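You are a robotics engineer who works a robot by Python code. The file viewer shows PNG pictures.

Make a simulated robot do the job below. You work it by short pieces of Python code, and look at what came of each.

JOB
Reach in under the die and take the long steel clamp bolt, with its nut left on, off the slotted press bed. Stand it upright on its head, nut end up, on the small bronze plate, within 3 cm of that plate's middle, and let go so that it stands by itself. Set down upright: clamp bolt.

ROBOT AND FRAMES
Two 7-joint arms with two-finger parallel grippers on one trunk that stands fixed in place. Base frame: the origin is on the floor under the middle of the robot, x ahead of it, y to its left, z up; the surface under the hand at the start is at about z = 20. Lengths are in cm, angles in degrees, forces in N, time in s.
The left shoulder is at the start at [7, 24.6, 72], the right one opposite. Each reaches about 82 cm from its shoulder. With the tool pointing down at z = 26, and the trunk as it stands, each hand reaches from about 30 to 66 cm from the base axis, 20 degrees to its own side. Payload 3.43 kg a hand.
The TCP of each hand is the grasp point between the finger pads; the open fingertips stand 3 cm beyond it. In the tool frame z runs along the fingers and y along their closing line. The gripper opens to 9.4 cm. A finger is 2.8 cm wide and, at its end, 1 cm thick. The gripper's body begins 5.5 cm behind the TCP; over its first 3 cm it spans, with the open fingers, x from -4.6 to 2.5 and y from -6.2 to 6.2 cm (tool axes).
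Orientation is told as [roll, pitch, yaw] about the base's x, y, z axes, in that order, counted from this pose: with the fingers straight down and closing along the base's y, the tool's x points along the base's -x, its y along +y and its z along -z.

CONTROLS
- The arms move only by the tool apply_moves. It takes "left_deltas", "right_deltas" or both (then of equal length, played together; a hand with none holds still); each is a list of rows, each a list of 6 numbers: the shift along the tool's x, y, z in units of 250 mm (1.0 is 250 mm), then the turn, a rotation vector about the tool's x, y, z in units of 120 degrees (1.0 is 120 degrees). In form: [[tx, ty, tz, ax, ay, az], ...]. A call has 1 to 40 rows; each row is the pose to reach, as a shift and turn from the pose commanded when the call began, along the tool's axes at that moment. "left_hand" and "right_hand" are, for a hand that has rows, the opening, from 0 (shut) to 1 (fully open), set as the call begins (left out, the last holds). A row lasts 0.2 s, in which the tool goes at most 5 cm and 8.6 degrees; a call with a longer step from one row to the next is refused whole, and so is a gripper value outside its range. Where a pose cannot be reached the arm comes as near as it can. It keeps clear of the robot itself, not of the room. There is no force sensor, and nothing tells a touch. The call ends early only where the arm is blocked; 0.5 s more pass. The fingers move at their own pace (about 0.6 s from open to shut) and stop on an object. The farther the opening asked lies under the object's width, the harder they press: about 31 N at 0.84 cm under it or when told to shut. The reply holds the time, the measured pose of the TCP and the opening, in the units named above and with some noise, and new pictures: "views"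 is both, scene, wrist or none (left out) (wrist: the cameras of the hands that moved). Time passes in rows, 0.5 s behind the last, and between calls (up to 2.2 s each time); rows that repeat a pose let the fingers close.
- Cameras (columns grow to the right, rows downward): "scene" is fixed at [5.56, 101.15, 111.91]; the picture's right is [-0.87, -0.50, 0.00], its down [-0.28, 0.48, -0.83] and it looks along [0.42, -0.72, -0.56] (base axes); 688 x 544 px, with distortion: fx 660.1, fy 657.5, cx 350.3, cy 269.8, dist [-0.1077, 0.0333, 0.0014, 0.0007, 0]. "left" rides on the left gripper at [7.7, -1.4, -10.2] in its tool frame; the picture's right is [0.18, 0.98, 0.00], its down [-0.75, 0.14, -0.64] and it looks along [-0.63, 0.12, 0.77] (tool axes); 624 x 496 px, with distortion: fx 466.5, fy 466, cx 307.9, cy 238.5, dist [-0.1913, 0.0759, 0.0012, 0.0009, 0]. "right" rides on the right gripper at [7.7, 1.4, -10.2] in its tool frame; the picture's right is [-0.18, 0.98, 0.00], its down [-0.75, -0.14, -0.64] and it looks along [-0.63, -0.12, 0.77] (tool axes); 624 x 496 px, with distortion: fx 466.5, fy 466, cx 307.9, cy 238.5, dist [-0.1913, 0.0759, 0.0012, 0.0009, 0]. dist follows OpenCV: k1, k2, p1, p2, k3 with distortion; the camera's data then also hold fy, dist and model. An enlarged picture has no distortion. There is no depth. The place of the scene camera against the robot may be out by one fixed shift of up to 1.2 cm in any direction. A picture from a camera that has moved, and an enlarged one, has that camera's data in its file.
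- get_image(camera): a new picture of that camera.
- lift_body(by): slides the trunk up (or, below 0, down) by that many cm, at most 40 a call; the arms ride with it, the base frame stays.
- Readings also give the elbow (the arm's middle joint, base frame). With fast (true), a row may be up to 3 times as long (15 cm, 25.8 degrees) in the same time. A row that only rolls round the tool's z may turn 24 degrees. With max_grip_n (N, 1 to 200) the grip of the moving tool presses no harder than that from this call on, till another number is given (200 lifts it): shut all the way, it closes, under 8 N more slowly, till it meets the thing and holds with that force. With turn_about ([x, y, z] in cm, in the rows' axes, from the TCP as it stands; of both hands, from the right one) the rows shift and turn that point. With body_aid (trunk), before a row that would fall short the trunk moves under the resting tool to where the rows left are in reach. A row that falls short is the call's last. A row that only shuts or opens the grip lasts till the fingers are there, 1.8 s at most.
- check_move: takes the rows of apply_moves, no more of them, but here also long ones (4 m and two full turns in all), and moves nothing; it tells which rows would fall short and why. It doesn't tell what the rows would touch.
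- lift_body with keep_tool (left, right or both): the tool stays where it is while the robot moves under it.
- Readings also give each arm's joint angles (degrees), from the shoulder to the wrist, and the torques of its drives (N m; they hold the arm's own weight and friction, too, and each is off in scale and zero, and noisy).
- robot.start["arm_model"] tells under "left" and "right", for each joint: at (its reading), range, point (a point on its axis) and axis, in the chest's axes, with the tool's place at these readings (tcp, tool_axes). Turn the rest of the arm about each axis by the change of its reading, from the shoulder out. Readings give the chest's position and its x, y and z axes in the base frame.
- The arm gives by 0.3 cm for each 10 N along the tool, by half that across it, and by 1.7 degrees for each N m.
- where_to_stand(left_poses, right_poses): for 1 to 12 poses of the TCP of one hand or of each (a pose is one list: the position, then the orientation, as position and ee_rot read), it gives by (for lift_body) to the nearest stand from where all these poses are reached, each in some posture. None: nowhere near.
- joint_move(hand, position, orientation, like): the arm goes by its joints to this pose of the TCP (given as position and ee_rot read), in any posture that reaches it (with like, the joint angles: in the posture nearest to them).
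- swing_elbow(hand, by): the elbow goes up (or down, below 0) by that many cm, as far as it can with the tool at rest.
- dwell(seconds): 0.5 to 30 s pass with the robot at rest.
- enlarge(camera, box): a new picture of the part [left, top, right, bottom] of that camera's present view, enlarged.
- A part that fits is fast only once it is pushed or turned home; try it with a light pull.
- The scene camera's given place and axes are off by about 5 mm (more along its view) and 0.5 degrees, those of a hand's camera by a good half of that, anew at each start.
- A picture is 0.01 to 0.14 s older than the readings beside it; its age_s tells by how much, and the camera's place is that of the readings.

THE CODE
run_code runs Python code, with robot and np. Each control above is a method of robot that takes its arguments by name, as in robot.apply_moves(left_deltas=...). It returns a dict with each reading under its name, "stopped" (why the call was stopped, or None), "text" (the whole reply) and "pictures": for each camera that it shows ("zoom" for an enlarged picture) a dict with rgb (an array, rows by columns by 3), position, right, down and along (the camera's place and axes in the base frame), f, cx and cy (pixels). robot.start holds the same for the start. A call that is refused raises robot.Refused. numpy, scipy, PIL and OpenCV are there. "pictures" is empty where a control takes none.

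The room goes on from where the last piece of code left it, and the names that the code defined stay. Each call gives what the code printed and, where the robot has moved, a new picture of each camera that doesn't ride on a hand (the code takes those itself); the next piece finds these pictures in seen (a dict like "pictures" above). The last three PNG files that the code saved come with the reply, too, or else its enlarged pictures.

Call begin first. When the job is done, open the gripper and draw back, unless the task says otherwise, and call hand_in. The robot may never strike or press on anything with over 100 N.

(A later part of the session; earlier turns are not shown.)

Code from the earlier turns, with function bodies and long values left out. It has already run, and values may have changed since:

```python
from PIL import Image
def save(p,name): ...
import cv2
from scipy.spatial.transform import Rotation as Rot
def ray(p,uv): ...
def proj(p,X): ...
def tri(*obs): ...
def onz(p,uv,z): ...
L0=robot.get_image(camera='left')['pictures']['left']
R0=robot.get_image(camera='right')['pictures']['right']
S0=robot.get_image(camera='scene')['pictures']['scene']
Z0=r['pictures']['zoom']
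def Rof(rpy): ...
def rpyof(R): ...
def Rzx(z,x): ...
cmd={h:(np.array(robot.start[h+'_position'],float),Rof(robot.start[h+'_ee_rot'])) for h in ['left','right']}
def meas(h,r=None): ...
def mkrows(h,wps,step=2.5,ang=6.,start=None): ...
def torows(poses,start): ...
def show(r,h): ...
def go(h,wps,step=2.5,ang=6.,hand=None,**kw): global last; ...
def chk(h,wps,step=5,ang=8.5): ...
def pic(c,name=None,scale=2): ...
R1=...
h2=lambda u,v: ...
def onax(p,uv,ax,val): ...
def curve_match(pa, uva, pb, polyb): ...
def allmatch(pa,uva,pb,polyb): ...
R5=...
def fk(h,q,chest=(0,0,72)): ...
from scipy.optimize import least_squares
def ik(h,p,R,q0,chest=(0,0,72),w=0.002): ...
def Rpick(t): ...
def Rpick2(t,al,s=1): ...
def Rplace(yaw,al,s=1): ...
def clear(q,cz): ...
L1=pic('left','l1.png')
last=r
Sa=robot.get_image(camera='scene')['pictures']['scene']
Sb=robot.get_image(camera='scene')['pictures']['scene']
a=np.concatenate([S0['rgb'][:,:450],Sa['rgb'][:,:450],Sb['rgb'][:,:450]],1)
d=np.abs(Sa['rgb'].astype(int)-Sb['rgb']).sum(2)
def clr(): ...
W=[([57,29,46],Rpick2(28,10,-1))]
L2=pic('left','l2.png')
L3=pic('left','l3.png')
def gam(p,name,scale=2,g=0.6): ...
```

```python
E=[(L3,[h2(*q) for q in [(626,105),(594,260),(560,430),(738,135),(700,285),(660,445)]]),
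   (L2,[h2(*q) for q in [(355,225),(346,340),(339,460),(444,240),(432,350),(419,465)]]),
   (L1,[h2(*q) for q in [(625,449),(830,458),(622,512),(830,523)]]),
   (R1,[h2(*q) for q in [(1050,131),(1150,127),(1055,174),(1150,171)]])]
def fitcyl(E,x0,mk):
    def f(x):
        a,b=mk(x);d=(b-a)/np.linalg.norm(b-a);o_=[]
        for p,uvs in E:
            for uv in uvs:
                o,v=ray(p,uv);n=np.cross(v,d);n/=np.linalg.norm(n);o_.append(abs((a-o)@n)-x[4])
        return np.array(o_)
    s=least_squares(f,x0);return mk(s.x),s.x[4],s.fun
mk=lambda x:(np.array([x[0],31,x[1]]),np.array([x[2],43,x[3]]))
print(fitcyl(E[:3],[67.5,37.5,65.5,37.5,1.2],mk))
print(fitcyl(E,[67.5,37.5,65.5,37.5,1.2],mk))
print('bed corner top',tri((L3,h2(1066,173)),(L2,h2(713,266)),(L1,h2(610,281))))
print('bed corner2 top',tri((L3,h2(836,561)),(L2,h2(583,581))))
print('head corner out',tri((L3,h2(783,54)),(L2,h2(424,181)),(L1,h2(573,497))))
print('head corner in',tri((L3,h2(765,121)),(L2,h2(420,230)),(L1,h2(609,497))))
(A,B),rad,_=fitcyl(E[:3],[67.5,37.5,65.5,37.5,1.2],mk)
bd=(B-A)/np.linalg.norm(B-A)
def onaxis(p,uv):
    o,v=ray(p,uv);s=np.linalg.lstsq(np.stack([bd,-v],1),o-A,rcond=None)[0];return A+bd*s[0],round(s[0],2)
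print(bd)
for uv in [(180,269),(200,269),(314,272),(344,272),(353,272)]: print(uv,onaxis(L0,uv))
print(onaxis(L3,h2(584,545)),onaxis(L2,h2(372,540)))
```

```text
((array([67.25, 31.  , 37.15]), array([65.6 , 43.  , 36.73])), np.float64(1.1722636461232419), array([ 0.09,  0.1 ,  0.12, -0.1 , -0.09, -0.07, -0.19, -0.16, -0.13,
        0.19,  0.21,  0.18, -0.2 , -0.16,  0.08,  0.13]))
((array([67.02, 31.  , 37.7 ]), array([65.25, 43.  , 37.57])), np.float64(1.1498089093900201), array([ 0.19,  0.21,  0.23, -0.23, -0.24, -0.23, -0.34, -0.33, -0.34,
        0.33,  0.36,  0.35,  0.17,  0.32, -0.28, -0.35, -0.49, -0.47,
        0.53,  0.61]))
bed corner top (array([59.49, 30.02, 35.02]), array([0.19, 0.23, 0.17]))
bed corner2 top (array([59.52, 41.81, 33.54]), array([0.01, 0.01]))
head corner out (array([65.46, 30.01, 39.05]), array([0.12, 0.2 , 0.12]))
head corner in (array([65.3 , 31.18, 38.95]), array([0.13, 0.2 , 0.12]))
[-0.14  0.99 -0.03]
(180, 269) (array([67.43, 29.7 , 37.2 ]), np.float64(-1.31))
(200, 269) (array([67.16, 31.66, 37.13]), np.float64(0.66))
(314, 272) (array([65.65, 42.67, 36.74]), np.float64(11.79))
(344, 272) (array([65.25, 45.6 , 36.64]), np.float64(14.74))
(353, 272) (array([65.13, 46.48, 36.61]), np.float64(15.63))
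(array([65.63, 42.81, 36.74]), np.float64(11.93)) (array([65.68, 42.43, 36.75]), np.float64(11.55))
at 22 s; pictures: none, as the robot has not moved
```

```python
def camR(p): 
    M=np.stack([p['right'],p['down'],p['along']],1).astype(float);u,_,vt=np.linalg.svd(M);return u@vt
def corr(p,c):
    M=camR(p);M2=M@Rot.from_rotvec(np.radians(c[3:6])).as_matrix();q=dict(p)
    q['position']=np.array(p['position'])+M@c[:3];q['right'],q['down'],q['along']=M2.T;return q
# camera in tool frame
pm,Rm=meas('left');CT=dict(L3);CT['position']=Rm.T@(L3['position']-pm);CT['right'],CT['down'],CT['along']=(Rm.T@camR(L3)).T
print(CT['position'],CT['right'],CT['down'])
print(proj(CT,[[1.4,-4.7,3],[-1.4,-4.7,3],[1.4,4.7,3],[-1.4,4.7,3]])*2)
PT={'bc':[('L',L3,h2(1066,173)),('L',L2,h2(713,266)),('L',L1,h2(610,281)),('L',L0,(191,183))],
 'bc_c':[('L',L2,h2(730,253)),('L',L1,h2(607,266)),('R',R5,h2(950,160)),('R',R1,h2(1078,30)),('S',Z0,(0,0))][:4],
 'bc0_c':[('L',L2,h2(787,122)),('L',L1,h2(487,247)),('S',Z0,(445,319))],
 'bc2_c':[('L',L3,h2(838,566)),('L',L2,h2(590,584)),('S',Z0,(302,464))],
 'bc3_c':[('L',L1,h2(1059,354)),('L',L0,(352,207)),('R',R5,h2(1034,197))],
 'ho':[('L',L3,h2(783,54)),('L',L2,h2(424,181)),('L',L1,h2(573,497))],
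 'hi':[('L',L3,h2(765,121)),('L',L2,h2(420,230)),('L',L1,h2(609,497))],
 'hc':[('L',L2,h2(425,174)),('R',R1,h2(1026,172)),('R',R5,h2(876,258))],
 'pNR':[('R',R1,h2(651,73)),('R',R5,h2(717,133)),('R',R0,(443,257))],
 'pFL':[('R',R1,h2(828,160)),('R',R5,h2(741,220)),('S',Z0,(377,197))],
 'pNL':[('R',R1,h2(888,80)),('R',R5,h2(846,171)),('S',Z0,(467,229))],
 'pFR':[('R',R1,h2(614,158)),('R',R5,h2(606,191)),('S',Z0,(470,116))],
 'sp':[('R',R1,h2(634,182)),('R',R5,h2(577,205)),('S',Z0,(404,124))],
 'sp2':[('R',R1,h2(340,190)),('R',R5,h2(324,161))],
 'hole':[('R',R1,h2(477,263)),('R',R5,h2(360,250))],
}
names=list(PT);X0=np.array([tri(*[(p,uv) for _,p,uv in PT[n]])[0] for n in names])
def f(x):
    C={'L':x[:6],'R':x[6:12],'S':x[12:18]};X=x[18:].reshape(-1,3);o=[]
    for n,P in zip(names,X):
        for k,p,uv in PT[n]: o+=list((proj(corr(p,C[k]),P)[0]-uv)/(1.5 if k!='S' else 4))
    (a,b),rr_=mk(x[-0:][:0].tolist()+[0,0,0,0]),0
    ft=proj(corr(CT,C['L']),[[1.4,-4.7,3],[1.4,4.7,3],[-1.4,4.7,3]])-np.array([h2(343,226),h2(924,323),h2(868,444)])
    o+=list(ft.ravel()/4)
    o+=list(x[:12]/0.3)+list(x[12:15]/0.8)+list(x[15:18]/0.5)
    return np.array(o)
s=least_squares(f,np.r_[np.zeros(18),X0.ravel()],loss='soft_l1')
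CL,CR,CS=s.x[:6],s.x[6:12],s.x[12:18];print(CL,CR,CS);print(np.round(s.fun,1))
for n,P in zip(names,s.x[18:].reshape(-1,3)):print(n,P)
E2=[(corr(p,CL),u) for p,u in E[:3]]+[(corr(E[3][0],CR),E[3][1])]
print(fitcyl(E2,[67.5,37.5,65.5,37.5,1.2],mk))
```

```text
[  7.76  -1.34 -10.12] [ 0.18  0.98 -0.  ] [-0.75  0.14 -0.64]
[[319.31 208.38]
 [319.15 360.34]
 [906.65 306.46]
 [850.31 439.96]]
[-0.21 -0.18 -0.57 -0.02  0.08 -0.03] [-0.31 -0.52 -1.    0.04 -0.04  0.03] [ 0.09  0.15 -0.5   0.14 -0.04 -0.15]
[ 0.5  0.2 -0.  -1.5  1.5 -0.3  0.1  5.1 -0.3  0.1 -0.2  0.2  0.7  0.5
 -0.4 -1.7 -0.1 -0.2  0.4 -0.1  1.1 -0.4  1.  -0.1 -1.6 -0.1 -0.2  1.1
  0.1 -1.3 -0.1  2.2  0.2  0.6  0.1  0.5 -0.1 -0.6 -0.1 -0.   0.1  0.3
 -0.2 -0.6  0.3  0.  -0.2  0.  -0.6 -0.7  0.7  0.4  0.6 -1.2 -0.   0.4
 -0.7  1.  -0.4 -0.6  0.4  0.5 -0.5 -0.2 -0.  -0.7 -0.3  2.1  0.2  0.5
  0.1 -0.3 -0.   0.1 -0.1 -0.5 -0.  -0.8 -0.   0.6 -0.2 -0.3 -0.  -0.5
 -0.1  0.4  0.  -0.6 -0.1  0.5 -0.1  0.4 -2.   0.  -1.9  0.9 -0.7 -0.6
 -1.9 -0.1  0.3 -0.1 -1.  -1.7 -3.3  0.1 -0.1  0.1  0.1  0.2 -0.6  0.3
 -0.1 -0.3]
bc [59.63 29.82 34.63]
bc_c [59.39 29.51 34.36]
bc0_c [59.38 25.91 34.37]
bc2_c [59.51 41.49 34.02]
bc3_c [59.58 45.07 34.  ]
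ho [65.81 29.78 38.84]
hi [65.66 31.01 38.73]
hc [65.71 29.59 39.01]
pNR [61.99  8.39 36.38]
pFL [69.37 19.98 36.68]
pNL [61.87 19.8  36.46]
pFR [69.33  8.18 36.69]
sp [73.76 10.38 35.69]
sp2 [73.67 -5.59 35.7 ]
hole [84.31  2.36 35.84]
((array([67.62, 31.  , 36.94]), array([65.85, 43.  , 36.78])), np.float64(1.2113021167759268), array([ 0.02,  0.04,  0.06, -0.02, -0.03, -0.03, -0.05, -0.04, -0.04,
        0.04,  0.07,  0.06, -0.04,  0.1 , -0.09, -0.15, -0.08, -0.08,
        0.08,  0.18]))
at 22 s; pictures: none, as the robot has not moved
```

```python
(A,B),rad,_=fitcyl(E2,[67.5,37.5,65.5,37.5,1.2],mk)
bd=(B-A)/np.linalg.norm(B-A)
G=A+bd*(37.9-A[1])/bd[1];print(G,bd)
def Rgr(t,al):
    n=np.cross(bd,[0,0,1.]);n/=np.linalg.norm(n);dn=np.cross(bd,n)
    if dn[2]>0: dn=-dn
    a=n*np.sin(np.radians(t))+dn*np.cos(np.radians(t))
    return Rzx(a*np.cos(np.radians(al))-bd*np.sin(np.radians(al)),-bd)
RG=Rgr(11,14)
def tcp_d(d): return G-(3-d)*RG[:,2]
for d in [-2,1.1]:
    q,e=ik('left',tcp_d(d),RG,np.array(last['left_joint angles']),(0,0,55.9));print(tcp_d(d),q,e,clear(q,55.9))
rr=chk('left',[(tcp_d(-2),RG),(tcp_d(1.1),RG),(tcp_d(1.1)+[0,-1,3.5],RG),([64,30,45],Rgr(30,14)),([63,22,49],Rplace(-35,14,-1)),([64.3,15.2,46],Rplace(-35,14,-1))])
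```

```text
[66.6  37.9  36.85] [-0.15  0.99 -0.01]
[65.5  39.03 41.6 ] [125.46  12.34 -16.29  57.73  46.25 -72.26  86.63] 0.0009737955230188034 8.632961153875069
[66.18 38.33 38.65] [121.53  12.04 -15.35  56.27  46.51 -69.46  85.42] 0.0010079302841155611 10.599917720864893
every row is in reach
at 22 s; pictures: scene
```

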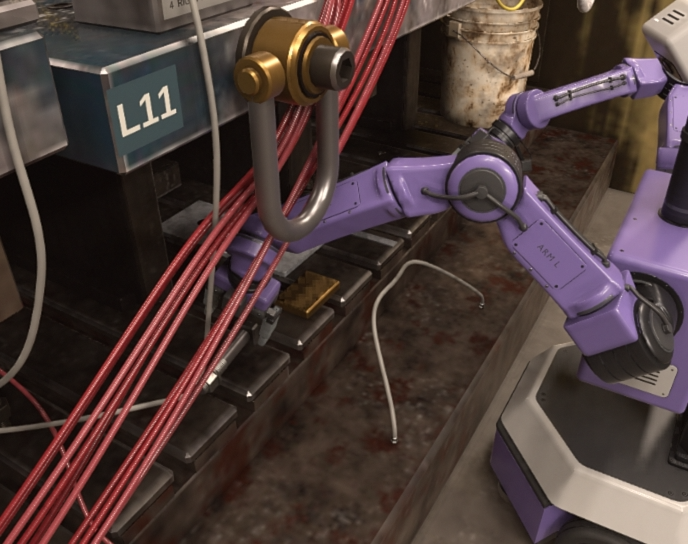

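```python
r=robot.lift_body(by=-4,keep_tool='left');last=r;show(r,'left');show(r,'right');clr()
cmd['right']=(cmd['right'][0]+[0,0,-4],cmd['right'][1])
go('left',[(tcp_d(-1.5)+[0,-1.5,0.5],Rgr(15,12)),(tcp_d(-1.5),RG)],step=1.5,ang=3,hand=0.48);clr()
L4=robot.get_image(camera='left')['pictures']['left']
def overlay(p,name,segs,g=0.6,scale=2):
    a=(255*(p['rgb']/255.)**g).astype('uint8');a=cv2.resize(a,None,fx=scale,fy=scale,interpolation=cv2.INTER_CUBIC)
    for P,col in segs:
        for u in proj(p,P): cv2.circle(a,tuple(((u+0.5)*scale-0.5).round().astype(int).tolist()),2,col,-1)
    Image.fromarray(a).save(name)
def sil(p,A,bd,s0,s1,r=1.2):
    n=np.cross(bd,A-p['position']);n/=np.linalg.norm(n);S=np.linspace(s0,s1,12)[:,None]
    return np.r_[A+S*bd+r*n,A+S*bd-r*n]
p=corr(L4,CL);overlay(p,'l4.png',[(sil(p,A,bd,0,11.6),(0,255,0))])
```

```text
left pos [64.95, 35.28, 45.11] rot [-20.7, 9.5, 95.9] open 9.4 stopped None
  q [140.1, 2.1, -19.3, 73.9, 45.5, -59.8, 83.8] tau [16.96, -2.08, -2.72, -5.9, 0.35, 0.37, 0.15] elbow [27.94, 26.68, 72.53] chest [-0.01, -0.06, 52.24]
right pos [46.94, -16.07, 48.97] rot [0.0, -48.1, 52.2] open 9.39 stopped None
  q [169.4, 56.7, 21.2, 128.3, -37.5, -33.8, -8.2] tau [8.18, -6.13, 6.02, -4.15, -0.11, 0.64, 0.03] elbow [12.81, -48.26, 68.21] chest [-0.01, -0.06, 52.24]
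hose clearance (axis) 10.3
left pos [65.43, 39.23, 41.2] rot [-11.5, 14.4, 95.6] open 4.52 stopped None
  q [128.1, 12.0, -17.1, 56.3, 47.0, -76.6, 89.5] tau [18.21, -2.86, -1.52, -6.49, 0.5, -0.01, 0.24] elbow [30.9, 31.78, 67.24] chest [-0.02, -0.06, 52.24]
  err [-0.18  0.32  0.08] 0.17
hose clearance (axis) 9.6
at 25 s; pictures: scene, l4.png
```

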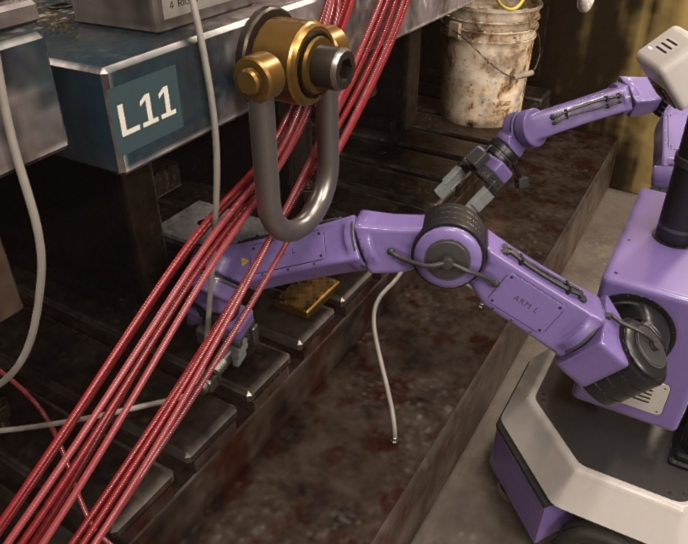

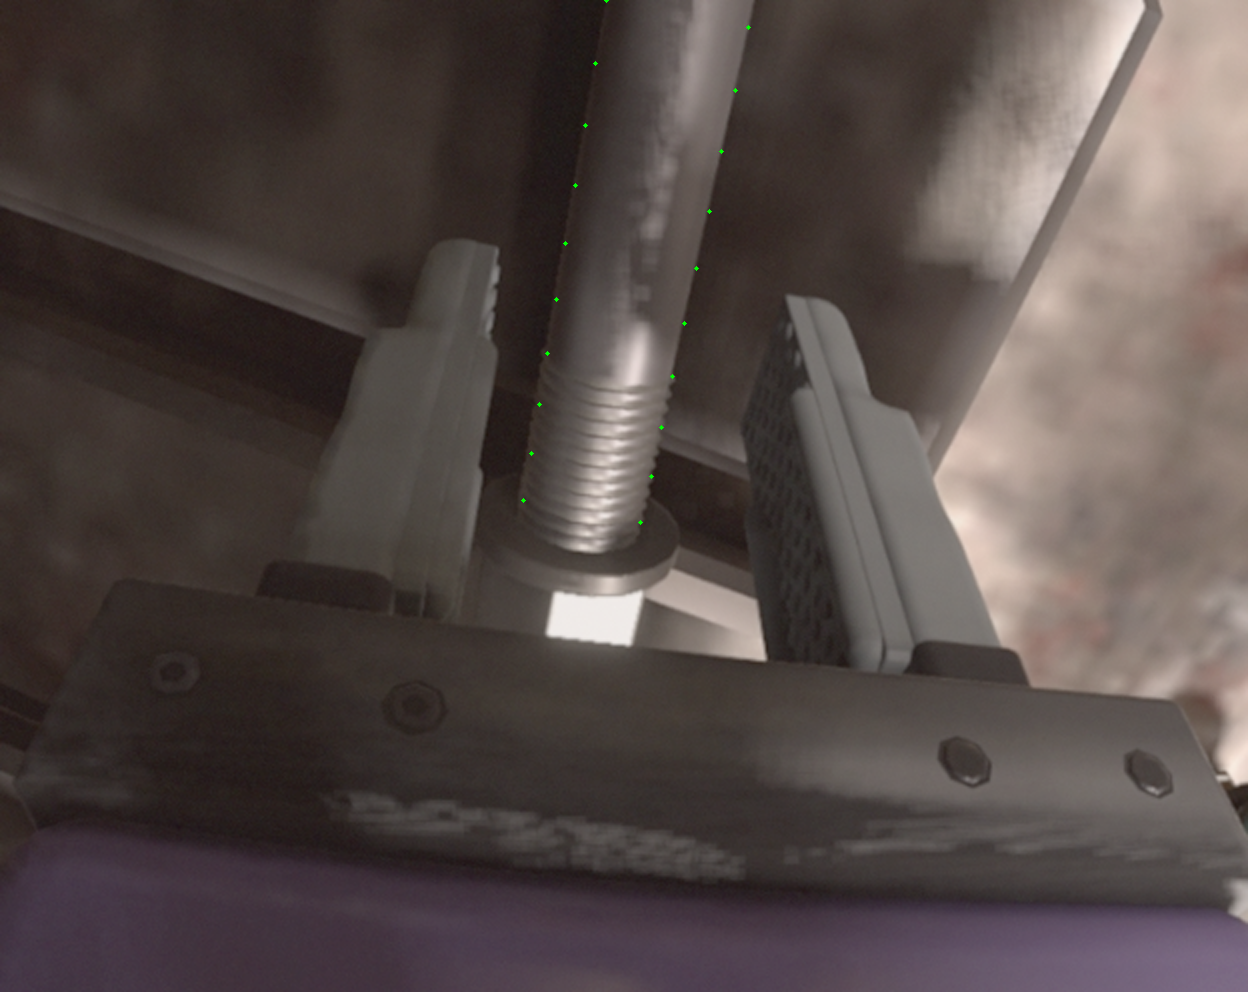

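```python
cmd['left']=(cmd['left'][0]+[-0.13,0.28,0.06],cmd['left'][1])
go('left',[(tcp_d(1.15),RG)],step=0.5,hand=0.40);clr()
L5=robot.get_image(camera='left')['pictures']['left']
p=corr(L5,CL);overlay(p,'l5.png',[(sil(p,A,bd,0,11.6),(0,255,0))])
R6=robot.enlarge(camera='right',box=[330,30,540,200])['pictures']['zoom'];gam(R6,'r6.png',1,0.7)
```

```text
left pos [66.18, 38.22, 38.73] rot [-11.5, 14.3, 95.6] open 3.73 stopped None
  q [125.1, 11.5, -16.2, 55.9, 46.8, -73.7, 88.4] tau [17.88, -4.74, -0.49, -5.15, 0.86, 0.14, 0.22] elbow [31.71, 31.38, 66.22] chest [-0.03, -0.06, 52.25]
  err [-0.02 -0.1   0.12] 0.25
hose clearance (axis) 11.4
at 26 s; pictures: scene, l5.png, r6.png
```

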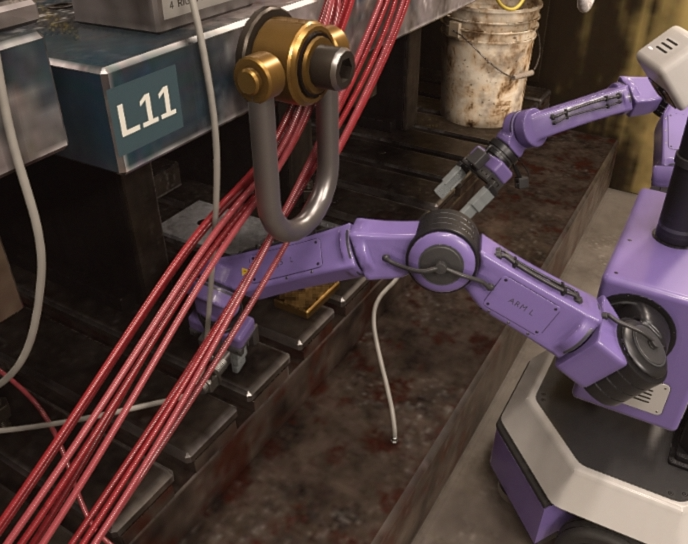

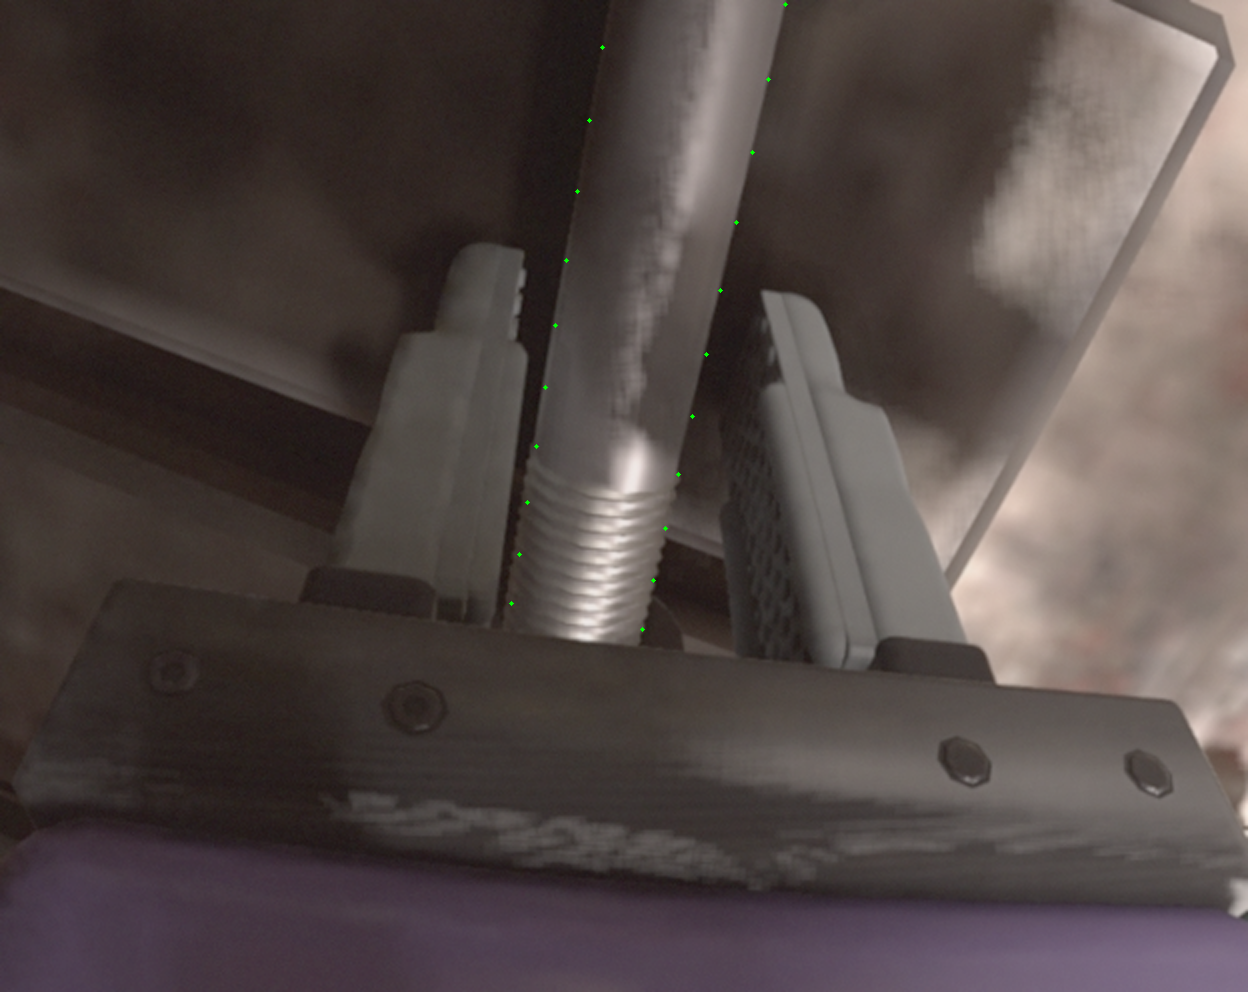

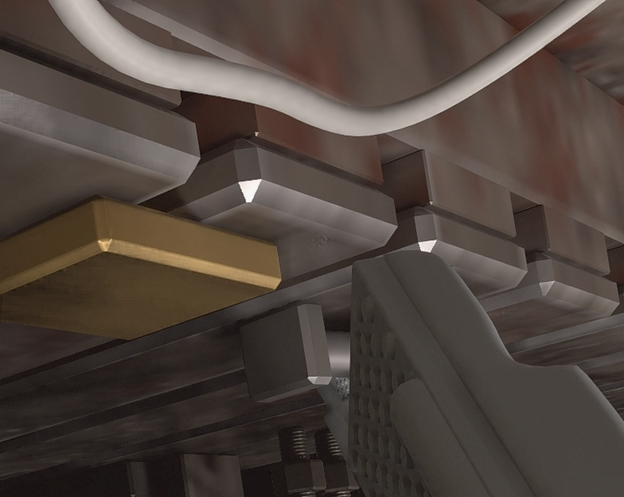

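```python
go('left',[(tcp_d(1.35),RG)],step=0.5)
r=robot.apply_moves(left_deltas=[[0]*6]*6,left_hand=0.0);last=r;show(r,'left')
L6=robot.get_image(camera='left')['pictures']['left']
pg,Rg=meas('left')
go('left',[(cmd['left'][0]+[0,-0.5,2.2],RG)],step=0.6);clr()
L7=robot.get_image(camera='left')['pictures']['left']
a=np.concatenate([L6['rgb'],L7['rgb']],1);a=(255*(a/255.)**0.6).astype('uint8');Image.fromarray(a).save('c.png')
gam(robot.enlarge(camera='scene',box=[150,260,350,420])['pictures']['zoom'],'z.png',1,0.8)
```

```text
left pos [66.18, 38.21, 38.73] rot [-11.5, 14.3, 95.3] open 3.73 stopped None
  q [125.0, 11.5, -16.2, 55.8, 46.8, -73.7, 88.4] tau [16.04, -3.32, 0.07, -5.49, 0.85, 0.15, 0.26] elbow [32.05, 31.12, 66.03] chest [-0.04, -0.07, 52.24]
  err [-0.06 -0.06  0.31] 0.4
left pos [66.12, 38.3, 38.8] rot [-11.5, 14.1, 95.5] open 2.34 stopped None
  q [124.9, 11.4, -16.2, 55.7, 46.7, -73.7, 88.5] tau [16.1, -3.62, -0.22, -5.09, 0.78, 0.33, 0.18] elbow [31.72, 31.13, 66.12] chest [-0.05, -0.07, 52.24]
left pos [66.21, 37.68, 40.57] rot [-11.6, 14.3, 95.4] open 2.46 stopped None
  q [126.9, 10.8, -16.1, 55.6, 46.6, -75.8, 90.7] tau [18.48, -3.41, -1.62, -5.91, 0.41, 0.14, 0.14] elbow [31.48, 30.97, 66.78] chest [-0.01, -0.06, 52.24]
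  err [-0.03 -0.09 -0.05] 0.37
hose clearance (axis) 10.7
at 30 s; pictures: scene, c.png, z.png
```

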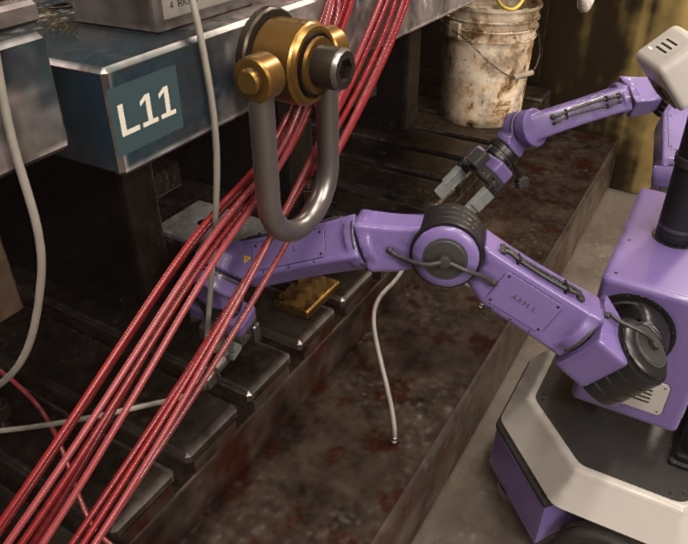

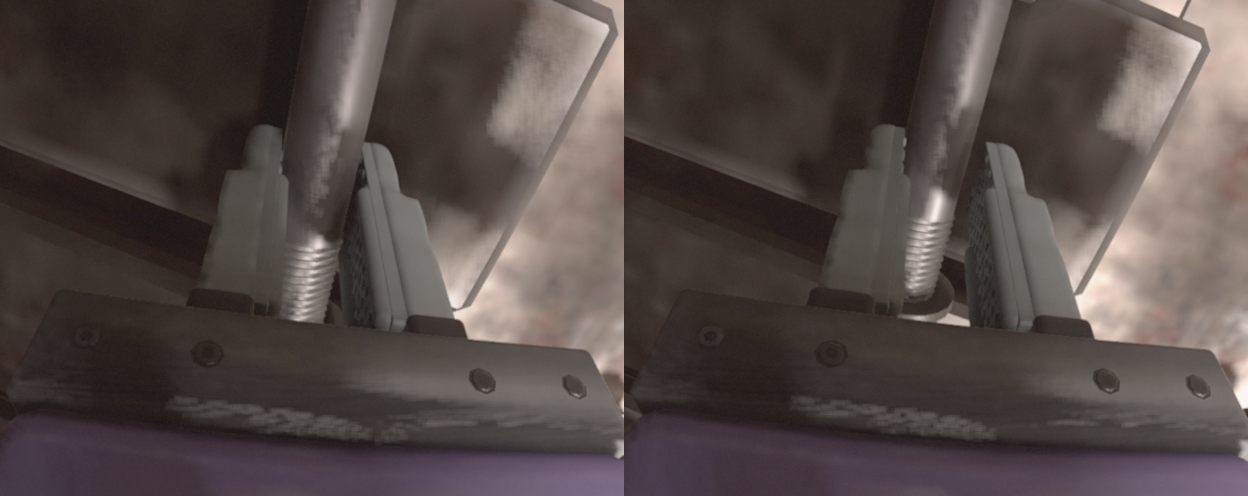

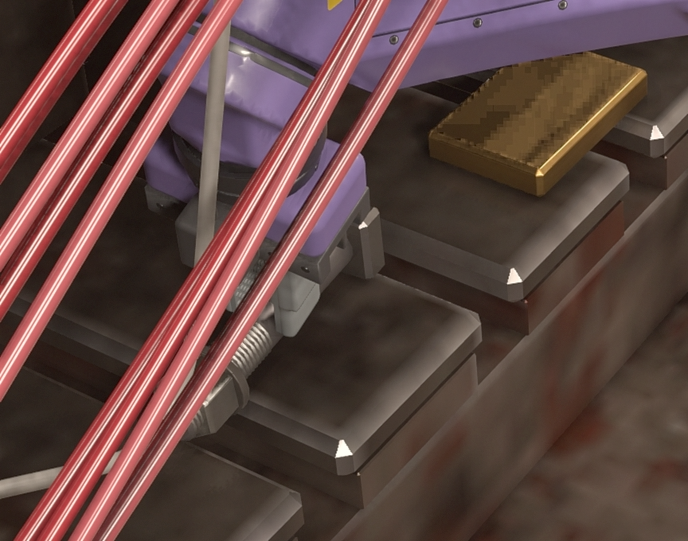

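```python
Z1=robot.enlarge(camera='scene',box=[150,230,380,420])['pictures']['zoom']
Image.fromarray(np.concatenate([Z0['rgb'],Z1['rgb']],1)).save('z.png')
L8=robot.get_image(camera='left');show(L8,'left');L8=L8['pictures']['left']
p=corr(L8,CL);overlay(p,'l5.png',[(sil(p,A,bd,0,11.6),(0,255,0))])
R7=robot.enlarge(camera='right',box=[330,30,540,200])['pictures']['zoom']
a=np.concatenate([R6['rgb'],R7['rgb']],1);a=(255*(a/255.)**0.6).astype('uint8');Image.fromarray(a).save('c.png')
```

```text
Traceback (most recent call last):
  File "code24", line 4, in <module>
    L8=robot.get_image(camera='left');show(L8,'left');L8=L8['pictures']['left']
                                      ~~~~^^^^^^^^^^^
  File "code3", line 28, in show
    print(h,'pos',r[h+'_position'],'rot',r[h+'_ee_rot'],'open',r[h+'_opening'],'stopped',r['stopped'])
                  ~^^^^^^^^^^^^^^^
KeyError: 'left_position'
at 30 s; pictures: z.png
```

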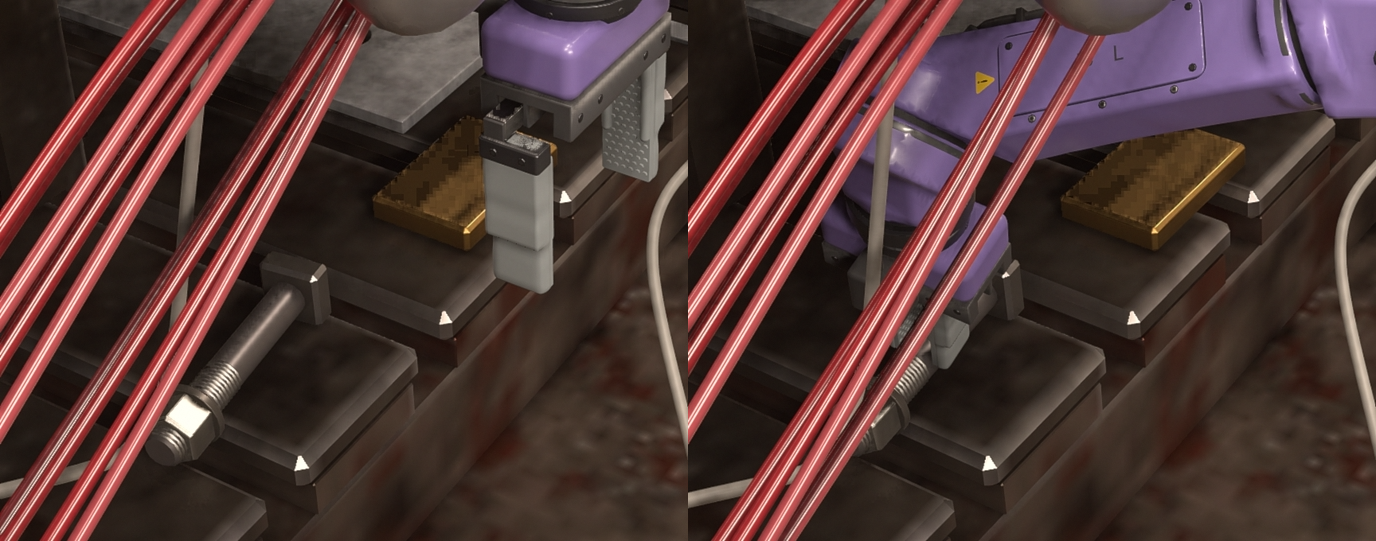

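```python
r=robot.dwell(seconds=0.5);last=r;print(r['text'])
L8=robot.get_image(camera='left')['pictures']['left']
p=corr(L8,CL);overlay(p,'l5.png',[(sil(p,A,bd,0,11.6),(0,255,0))])
R7=robot.enlarge(camera='right',box=[330,30,540,200])['pictures']['zoom']
a=np.concatenate([R6['rgb'],R7['rgb']],1);a=(255*(a/255.)**0.6).astype('uint8');Image.fromarray(a).save('c.png')
p=corr(L6,CL);overlay(p,'l6.png',[(sil(p,A,bd,0,11.6),(0,255,0))])
```

```text
t: 30.6
left_position: [66.24, 37.7, 40.55]
left_ee_rot: [-11.7, 14.3, 95.4]
left_opening: 2.11
left_joint angles: [126.9, 10.8, -16.1, 55.7, 46.6, -75.5, 90.5]
left_joint torques: [18.25, -2.55, -2.34, -5.87, 0.22, -0.07, 0.22]
left_elbow: [31.48, 30.97, 66.78]
right_position: [46.93, -16.08, 48.94]
right_ee_rot: [0.0, -48.1, 52.2]
right_opening: 9.39
right_joint angles: [169.4, 56.6, 21.1, 128.3, -37.5, -33.7, -8.2]
right_joint torques: [8.5, -5.7, 6.21, -4.34, 0.08, 0.57, 0.02]
right_elbow: [12.81, -48.26, 68.21]
trunk travel left (down, up): [-10.0, 74.0]
chest position: [-0.02, -0.06, 52.24]
chest axes: [[1.0, 0.0, 0.0], [0.0, 1.0, 0.0001], [0.0, -0.0001, 1.0]]
at 31 s; pictures: scene, l5.png, c.png, l6.png
```

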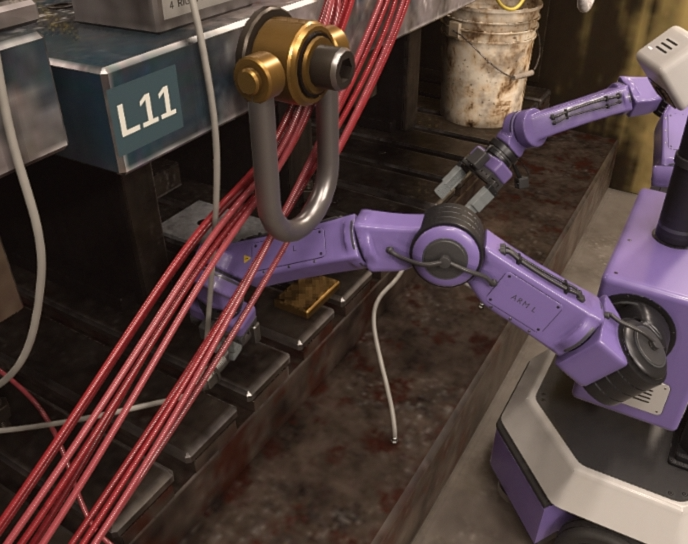

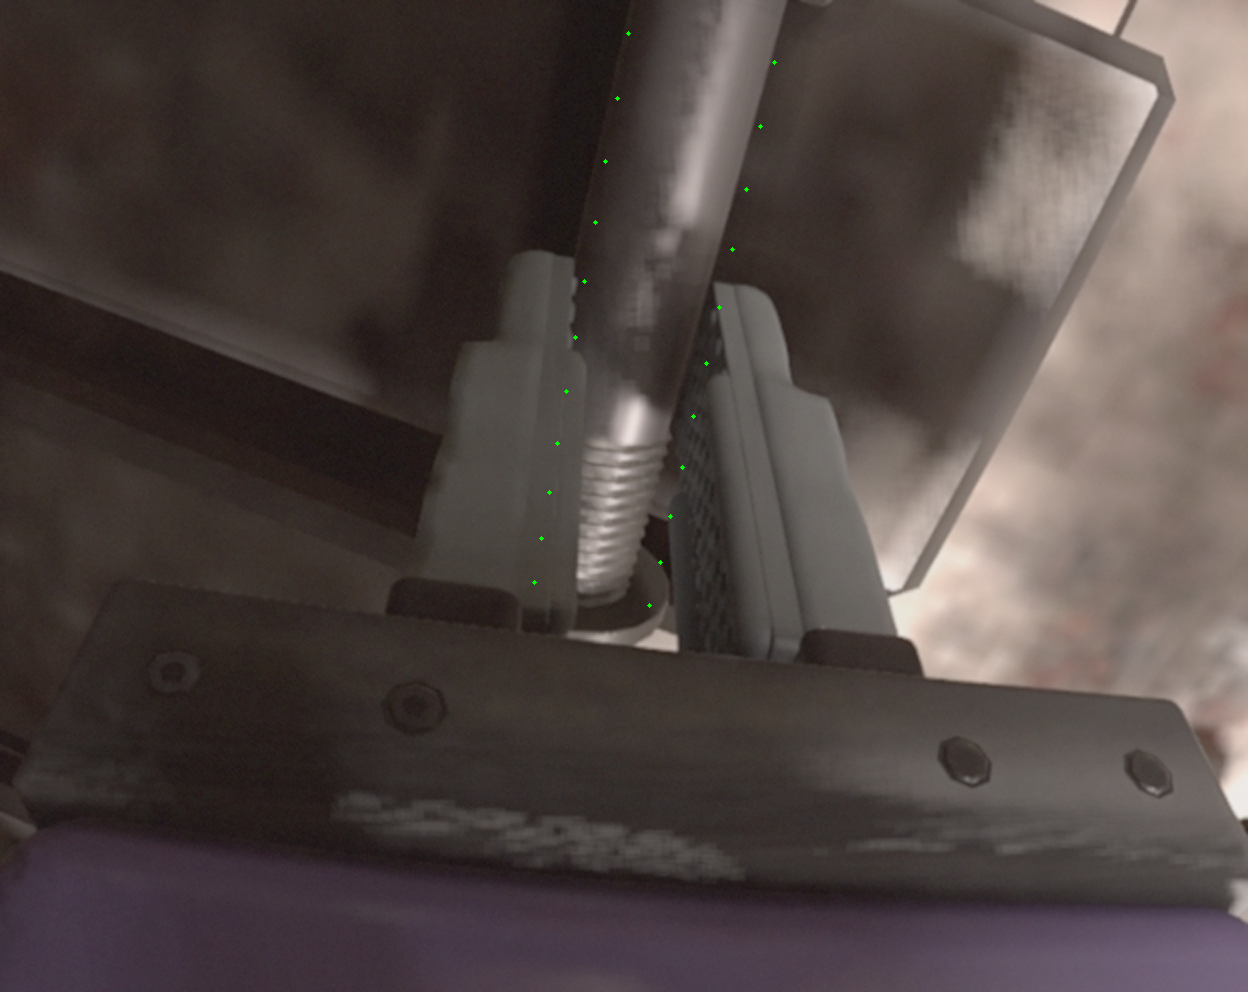

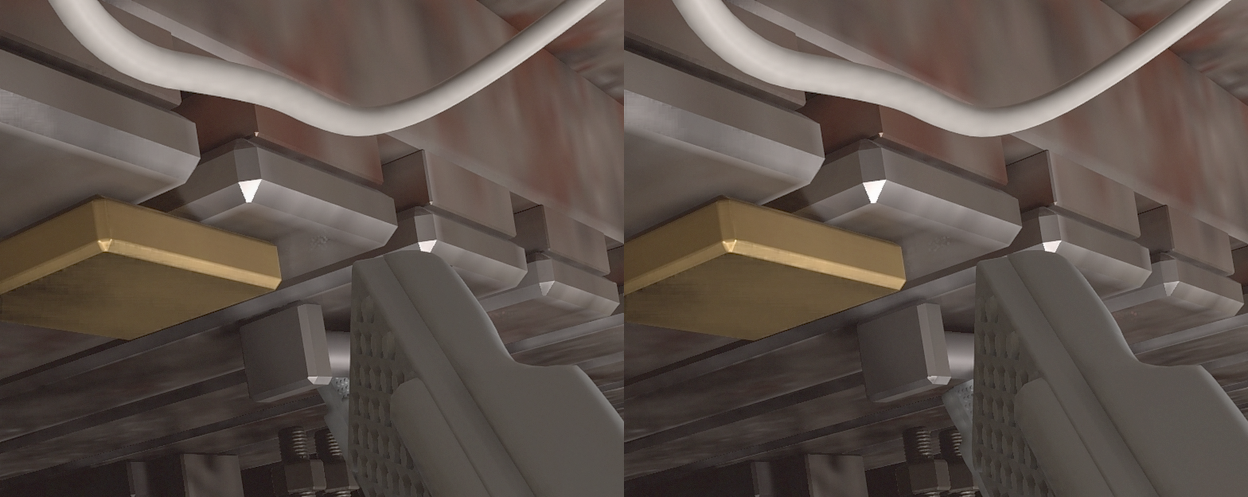

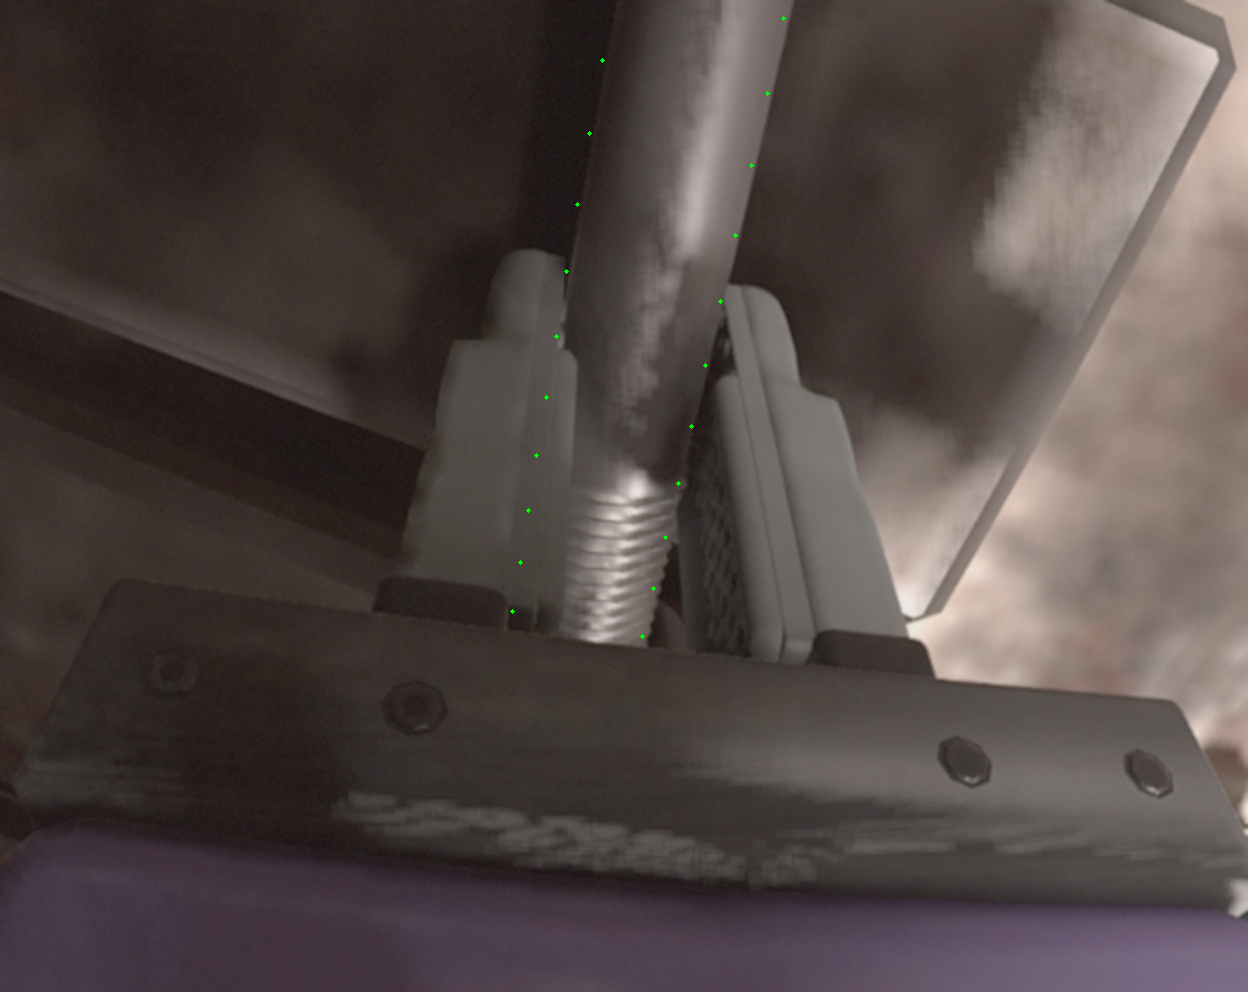

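```python
a=np.concatenate([p['rgb'][60:350,180:480] for p in (L5,L6,L7,L8)],1);a=(255*(a/255.)**0.55).astype('uint8')
Image.fromarray(a).resize((a.shape[1]*7//4,a.shape[0]*7//4),Image.LANCZOS).save('c.png')
d=np.stack([L7['rgb'].mean(2),L8['rgb'].mean(2),L8['rgb'].mean(2)],2);d=(255*(d/255.)**0.55).astype('uint8')
Image.fromarray(d).resize((1248,992),Image.LANCZOS).save('d.png')
gam(robot.enlarge(camera='left',box=[220,90,420,250])['pictures']['zoom'],'z.png',2,0.55)
```

```text
at 31 s; pictures: d.png, z.png
```

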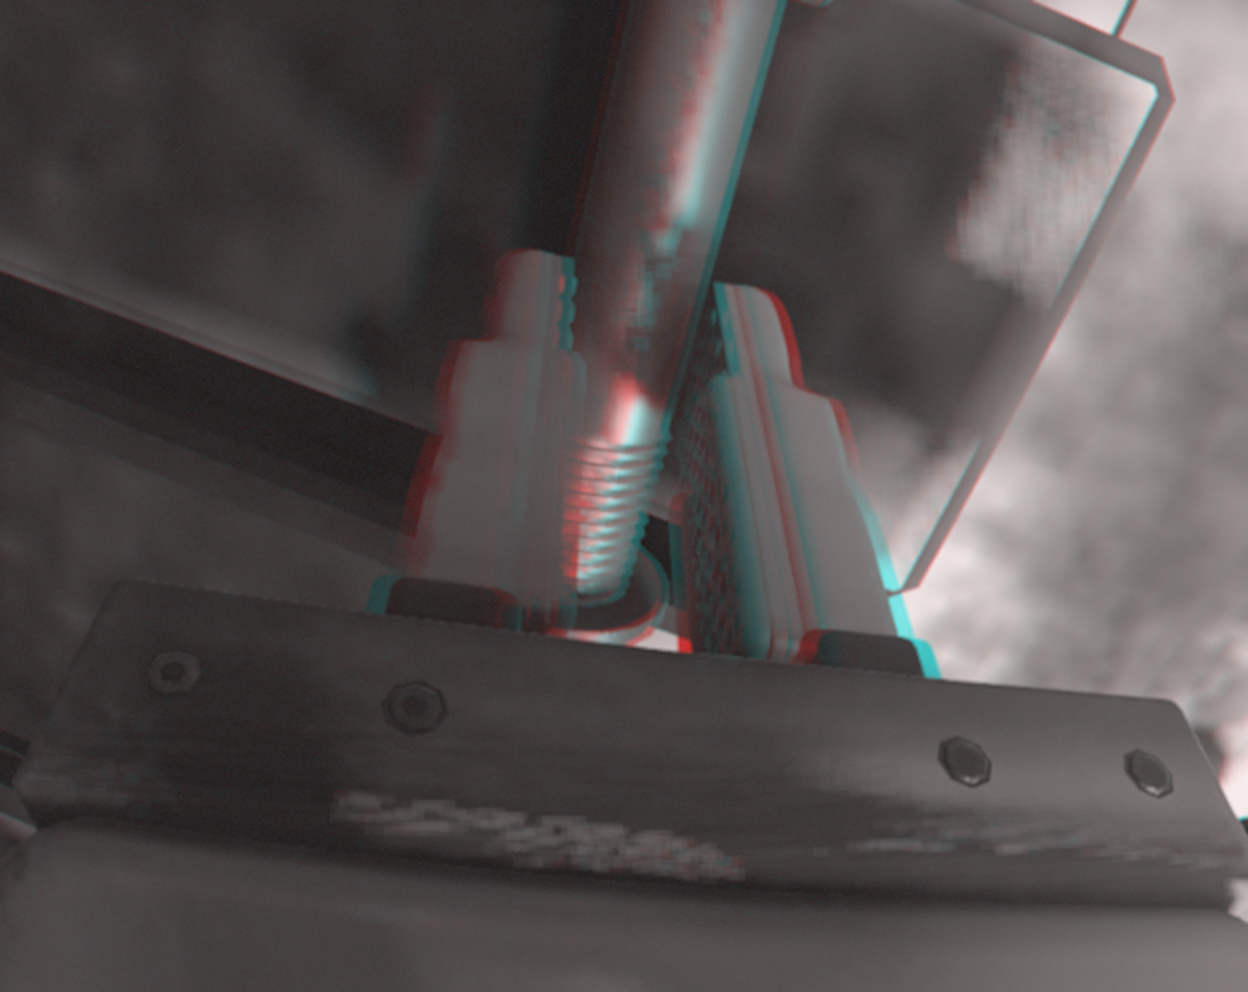

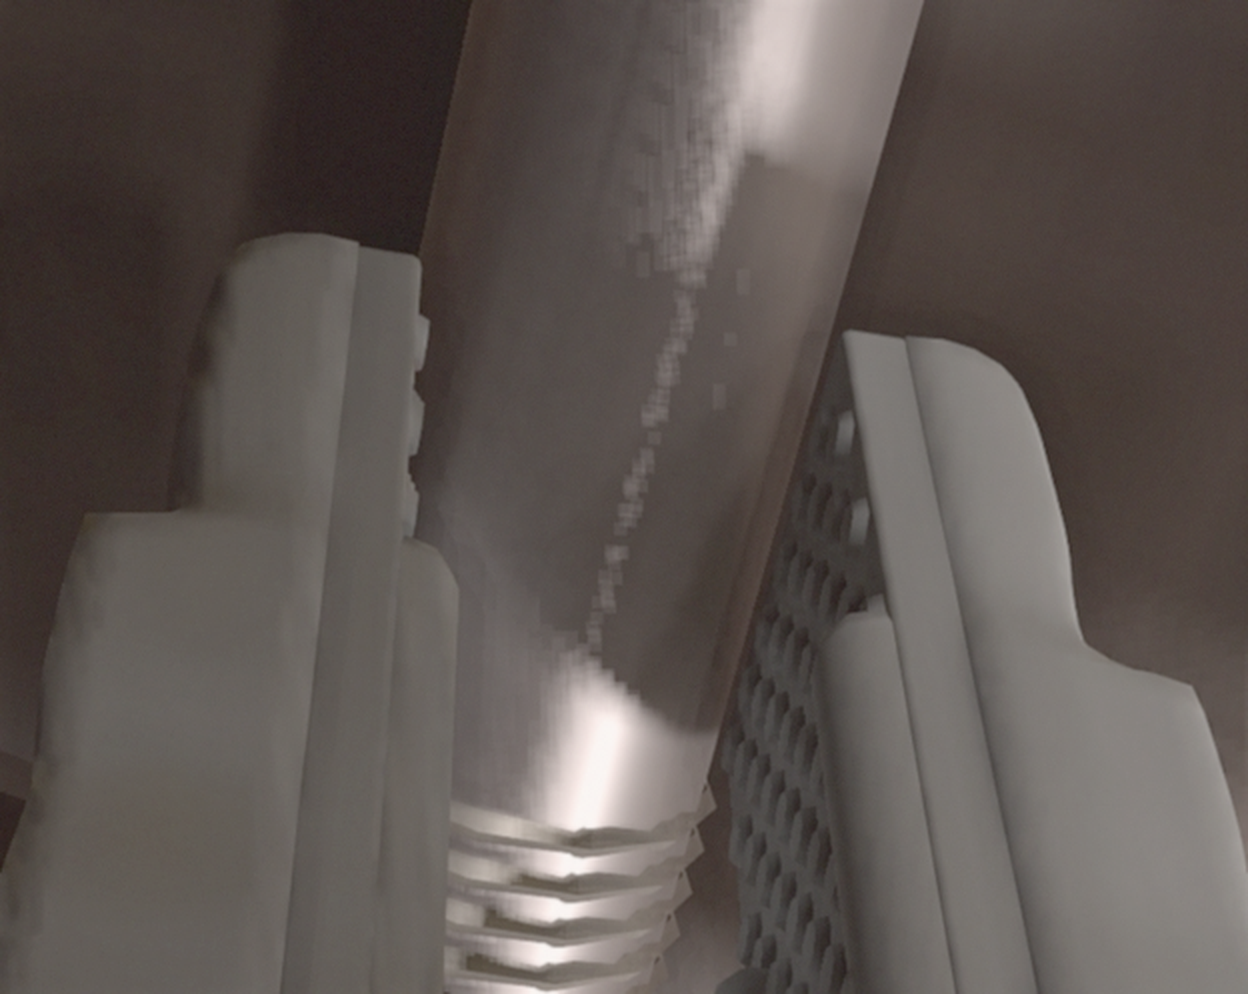

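```python
for i in range(3):
    r=robot.dwell(seconds=0.5);last=r;print(r['t'],r['left_opening'],r['left_position'],r['left_joint torques'])
L9=robot.get_image(camera='left')['pictures']['left']
p=corr(L9,CL);overlay(p,'l5.png',[(sil(p,A,bd,0,11.6),(0,255,0))])
```

```text
31.1 2.11 [66.24, 37.7, 40.55] [18.35, -2.66, -2.28, -5.95, 0.2, -0.1, 0.2]
31.6 2.11 [66.24, 37.7, 40.55] [18.06, -2.42, -2.06, -5.87, 0.19, -0.13, 0.24]
32.1 2.11 [66.24, 37.7, 40.55] [18.26, -2.39, -2.38, -5.86, 0.15, -0.11, 0.21]
at 32 s; pictures: scene, l5.png
```

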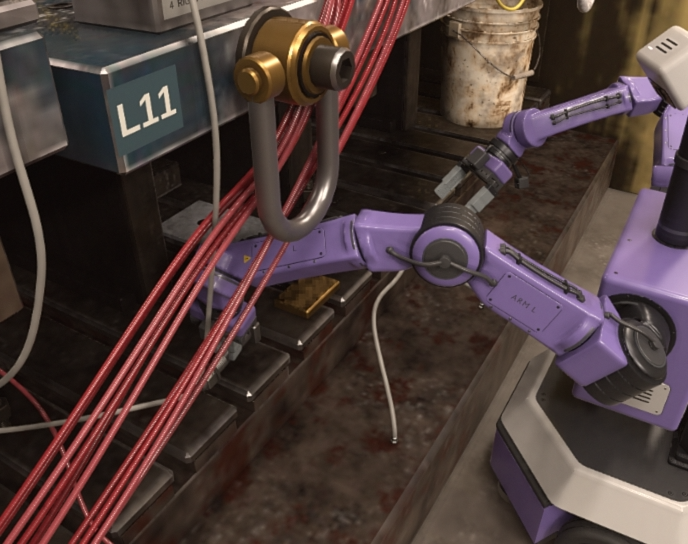

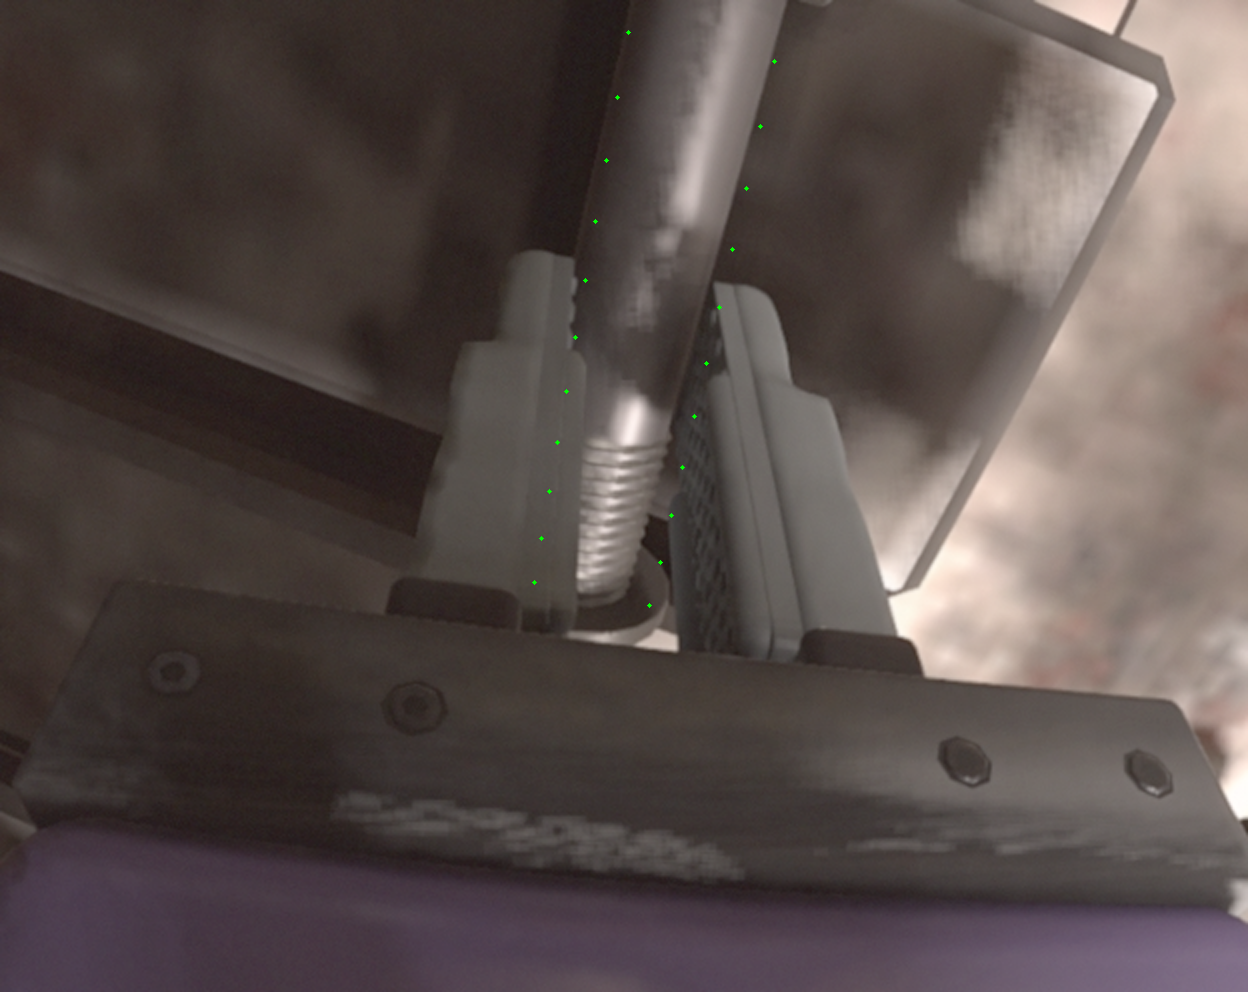

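```python
r=robot.apply_moves(left_deltas=[[0]*6]*3,left_hand=0.42);last=r;show(r,'left')
G=G+[0.12,0,0]
go('left',[(tcp_d(0.95),RG)],step=0.5)
L10=robot.get_image(camera='left')['pictures']['left']
p=corr(L10,CL);overlay(p,'l5.png',[(sil(p,A,bd,0,11.6),(0,255,0))])
```

```text
left pos [66.25, 37.73, 40.52] rot [-11.2, 14.5, 95.5] open 3.91 stopped None
  q [126.5, 11.0, -15.9, 54.9, 46.8, -76.5, 91.1] tau [19.13, -2.61, -1.73, -6.2, 0.45, 0.12, 0.17] elbow [31.44, 30.77, 66.53] chest [-0.01, -0.06, 52.24]
left pos [66.28, 38.4, 38.74] rot [-11.2, 14.5, 95.5] open 3.91 stopped None
  q [124.6, 11.8, -15.7, 54.8, 46.5, -74.6, 89.3] tau [19.44, -2.69, -1.69, -6.35, 0.43, 0.11, 0.21] elbow [31.75, 31.58, 65.78] chest [-0.01, -0.06, 52.24]
  err [ 0.01  0.04 -0.06] 0.25
at 34 s; pictures: scene, l5.png
```

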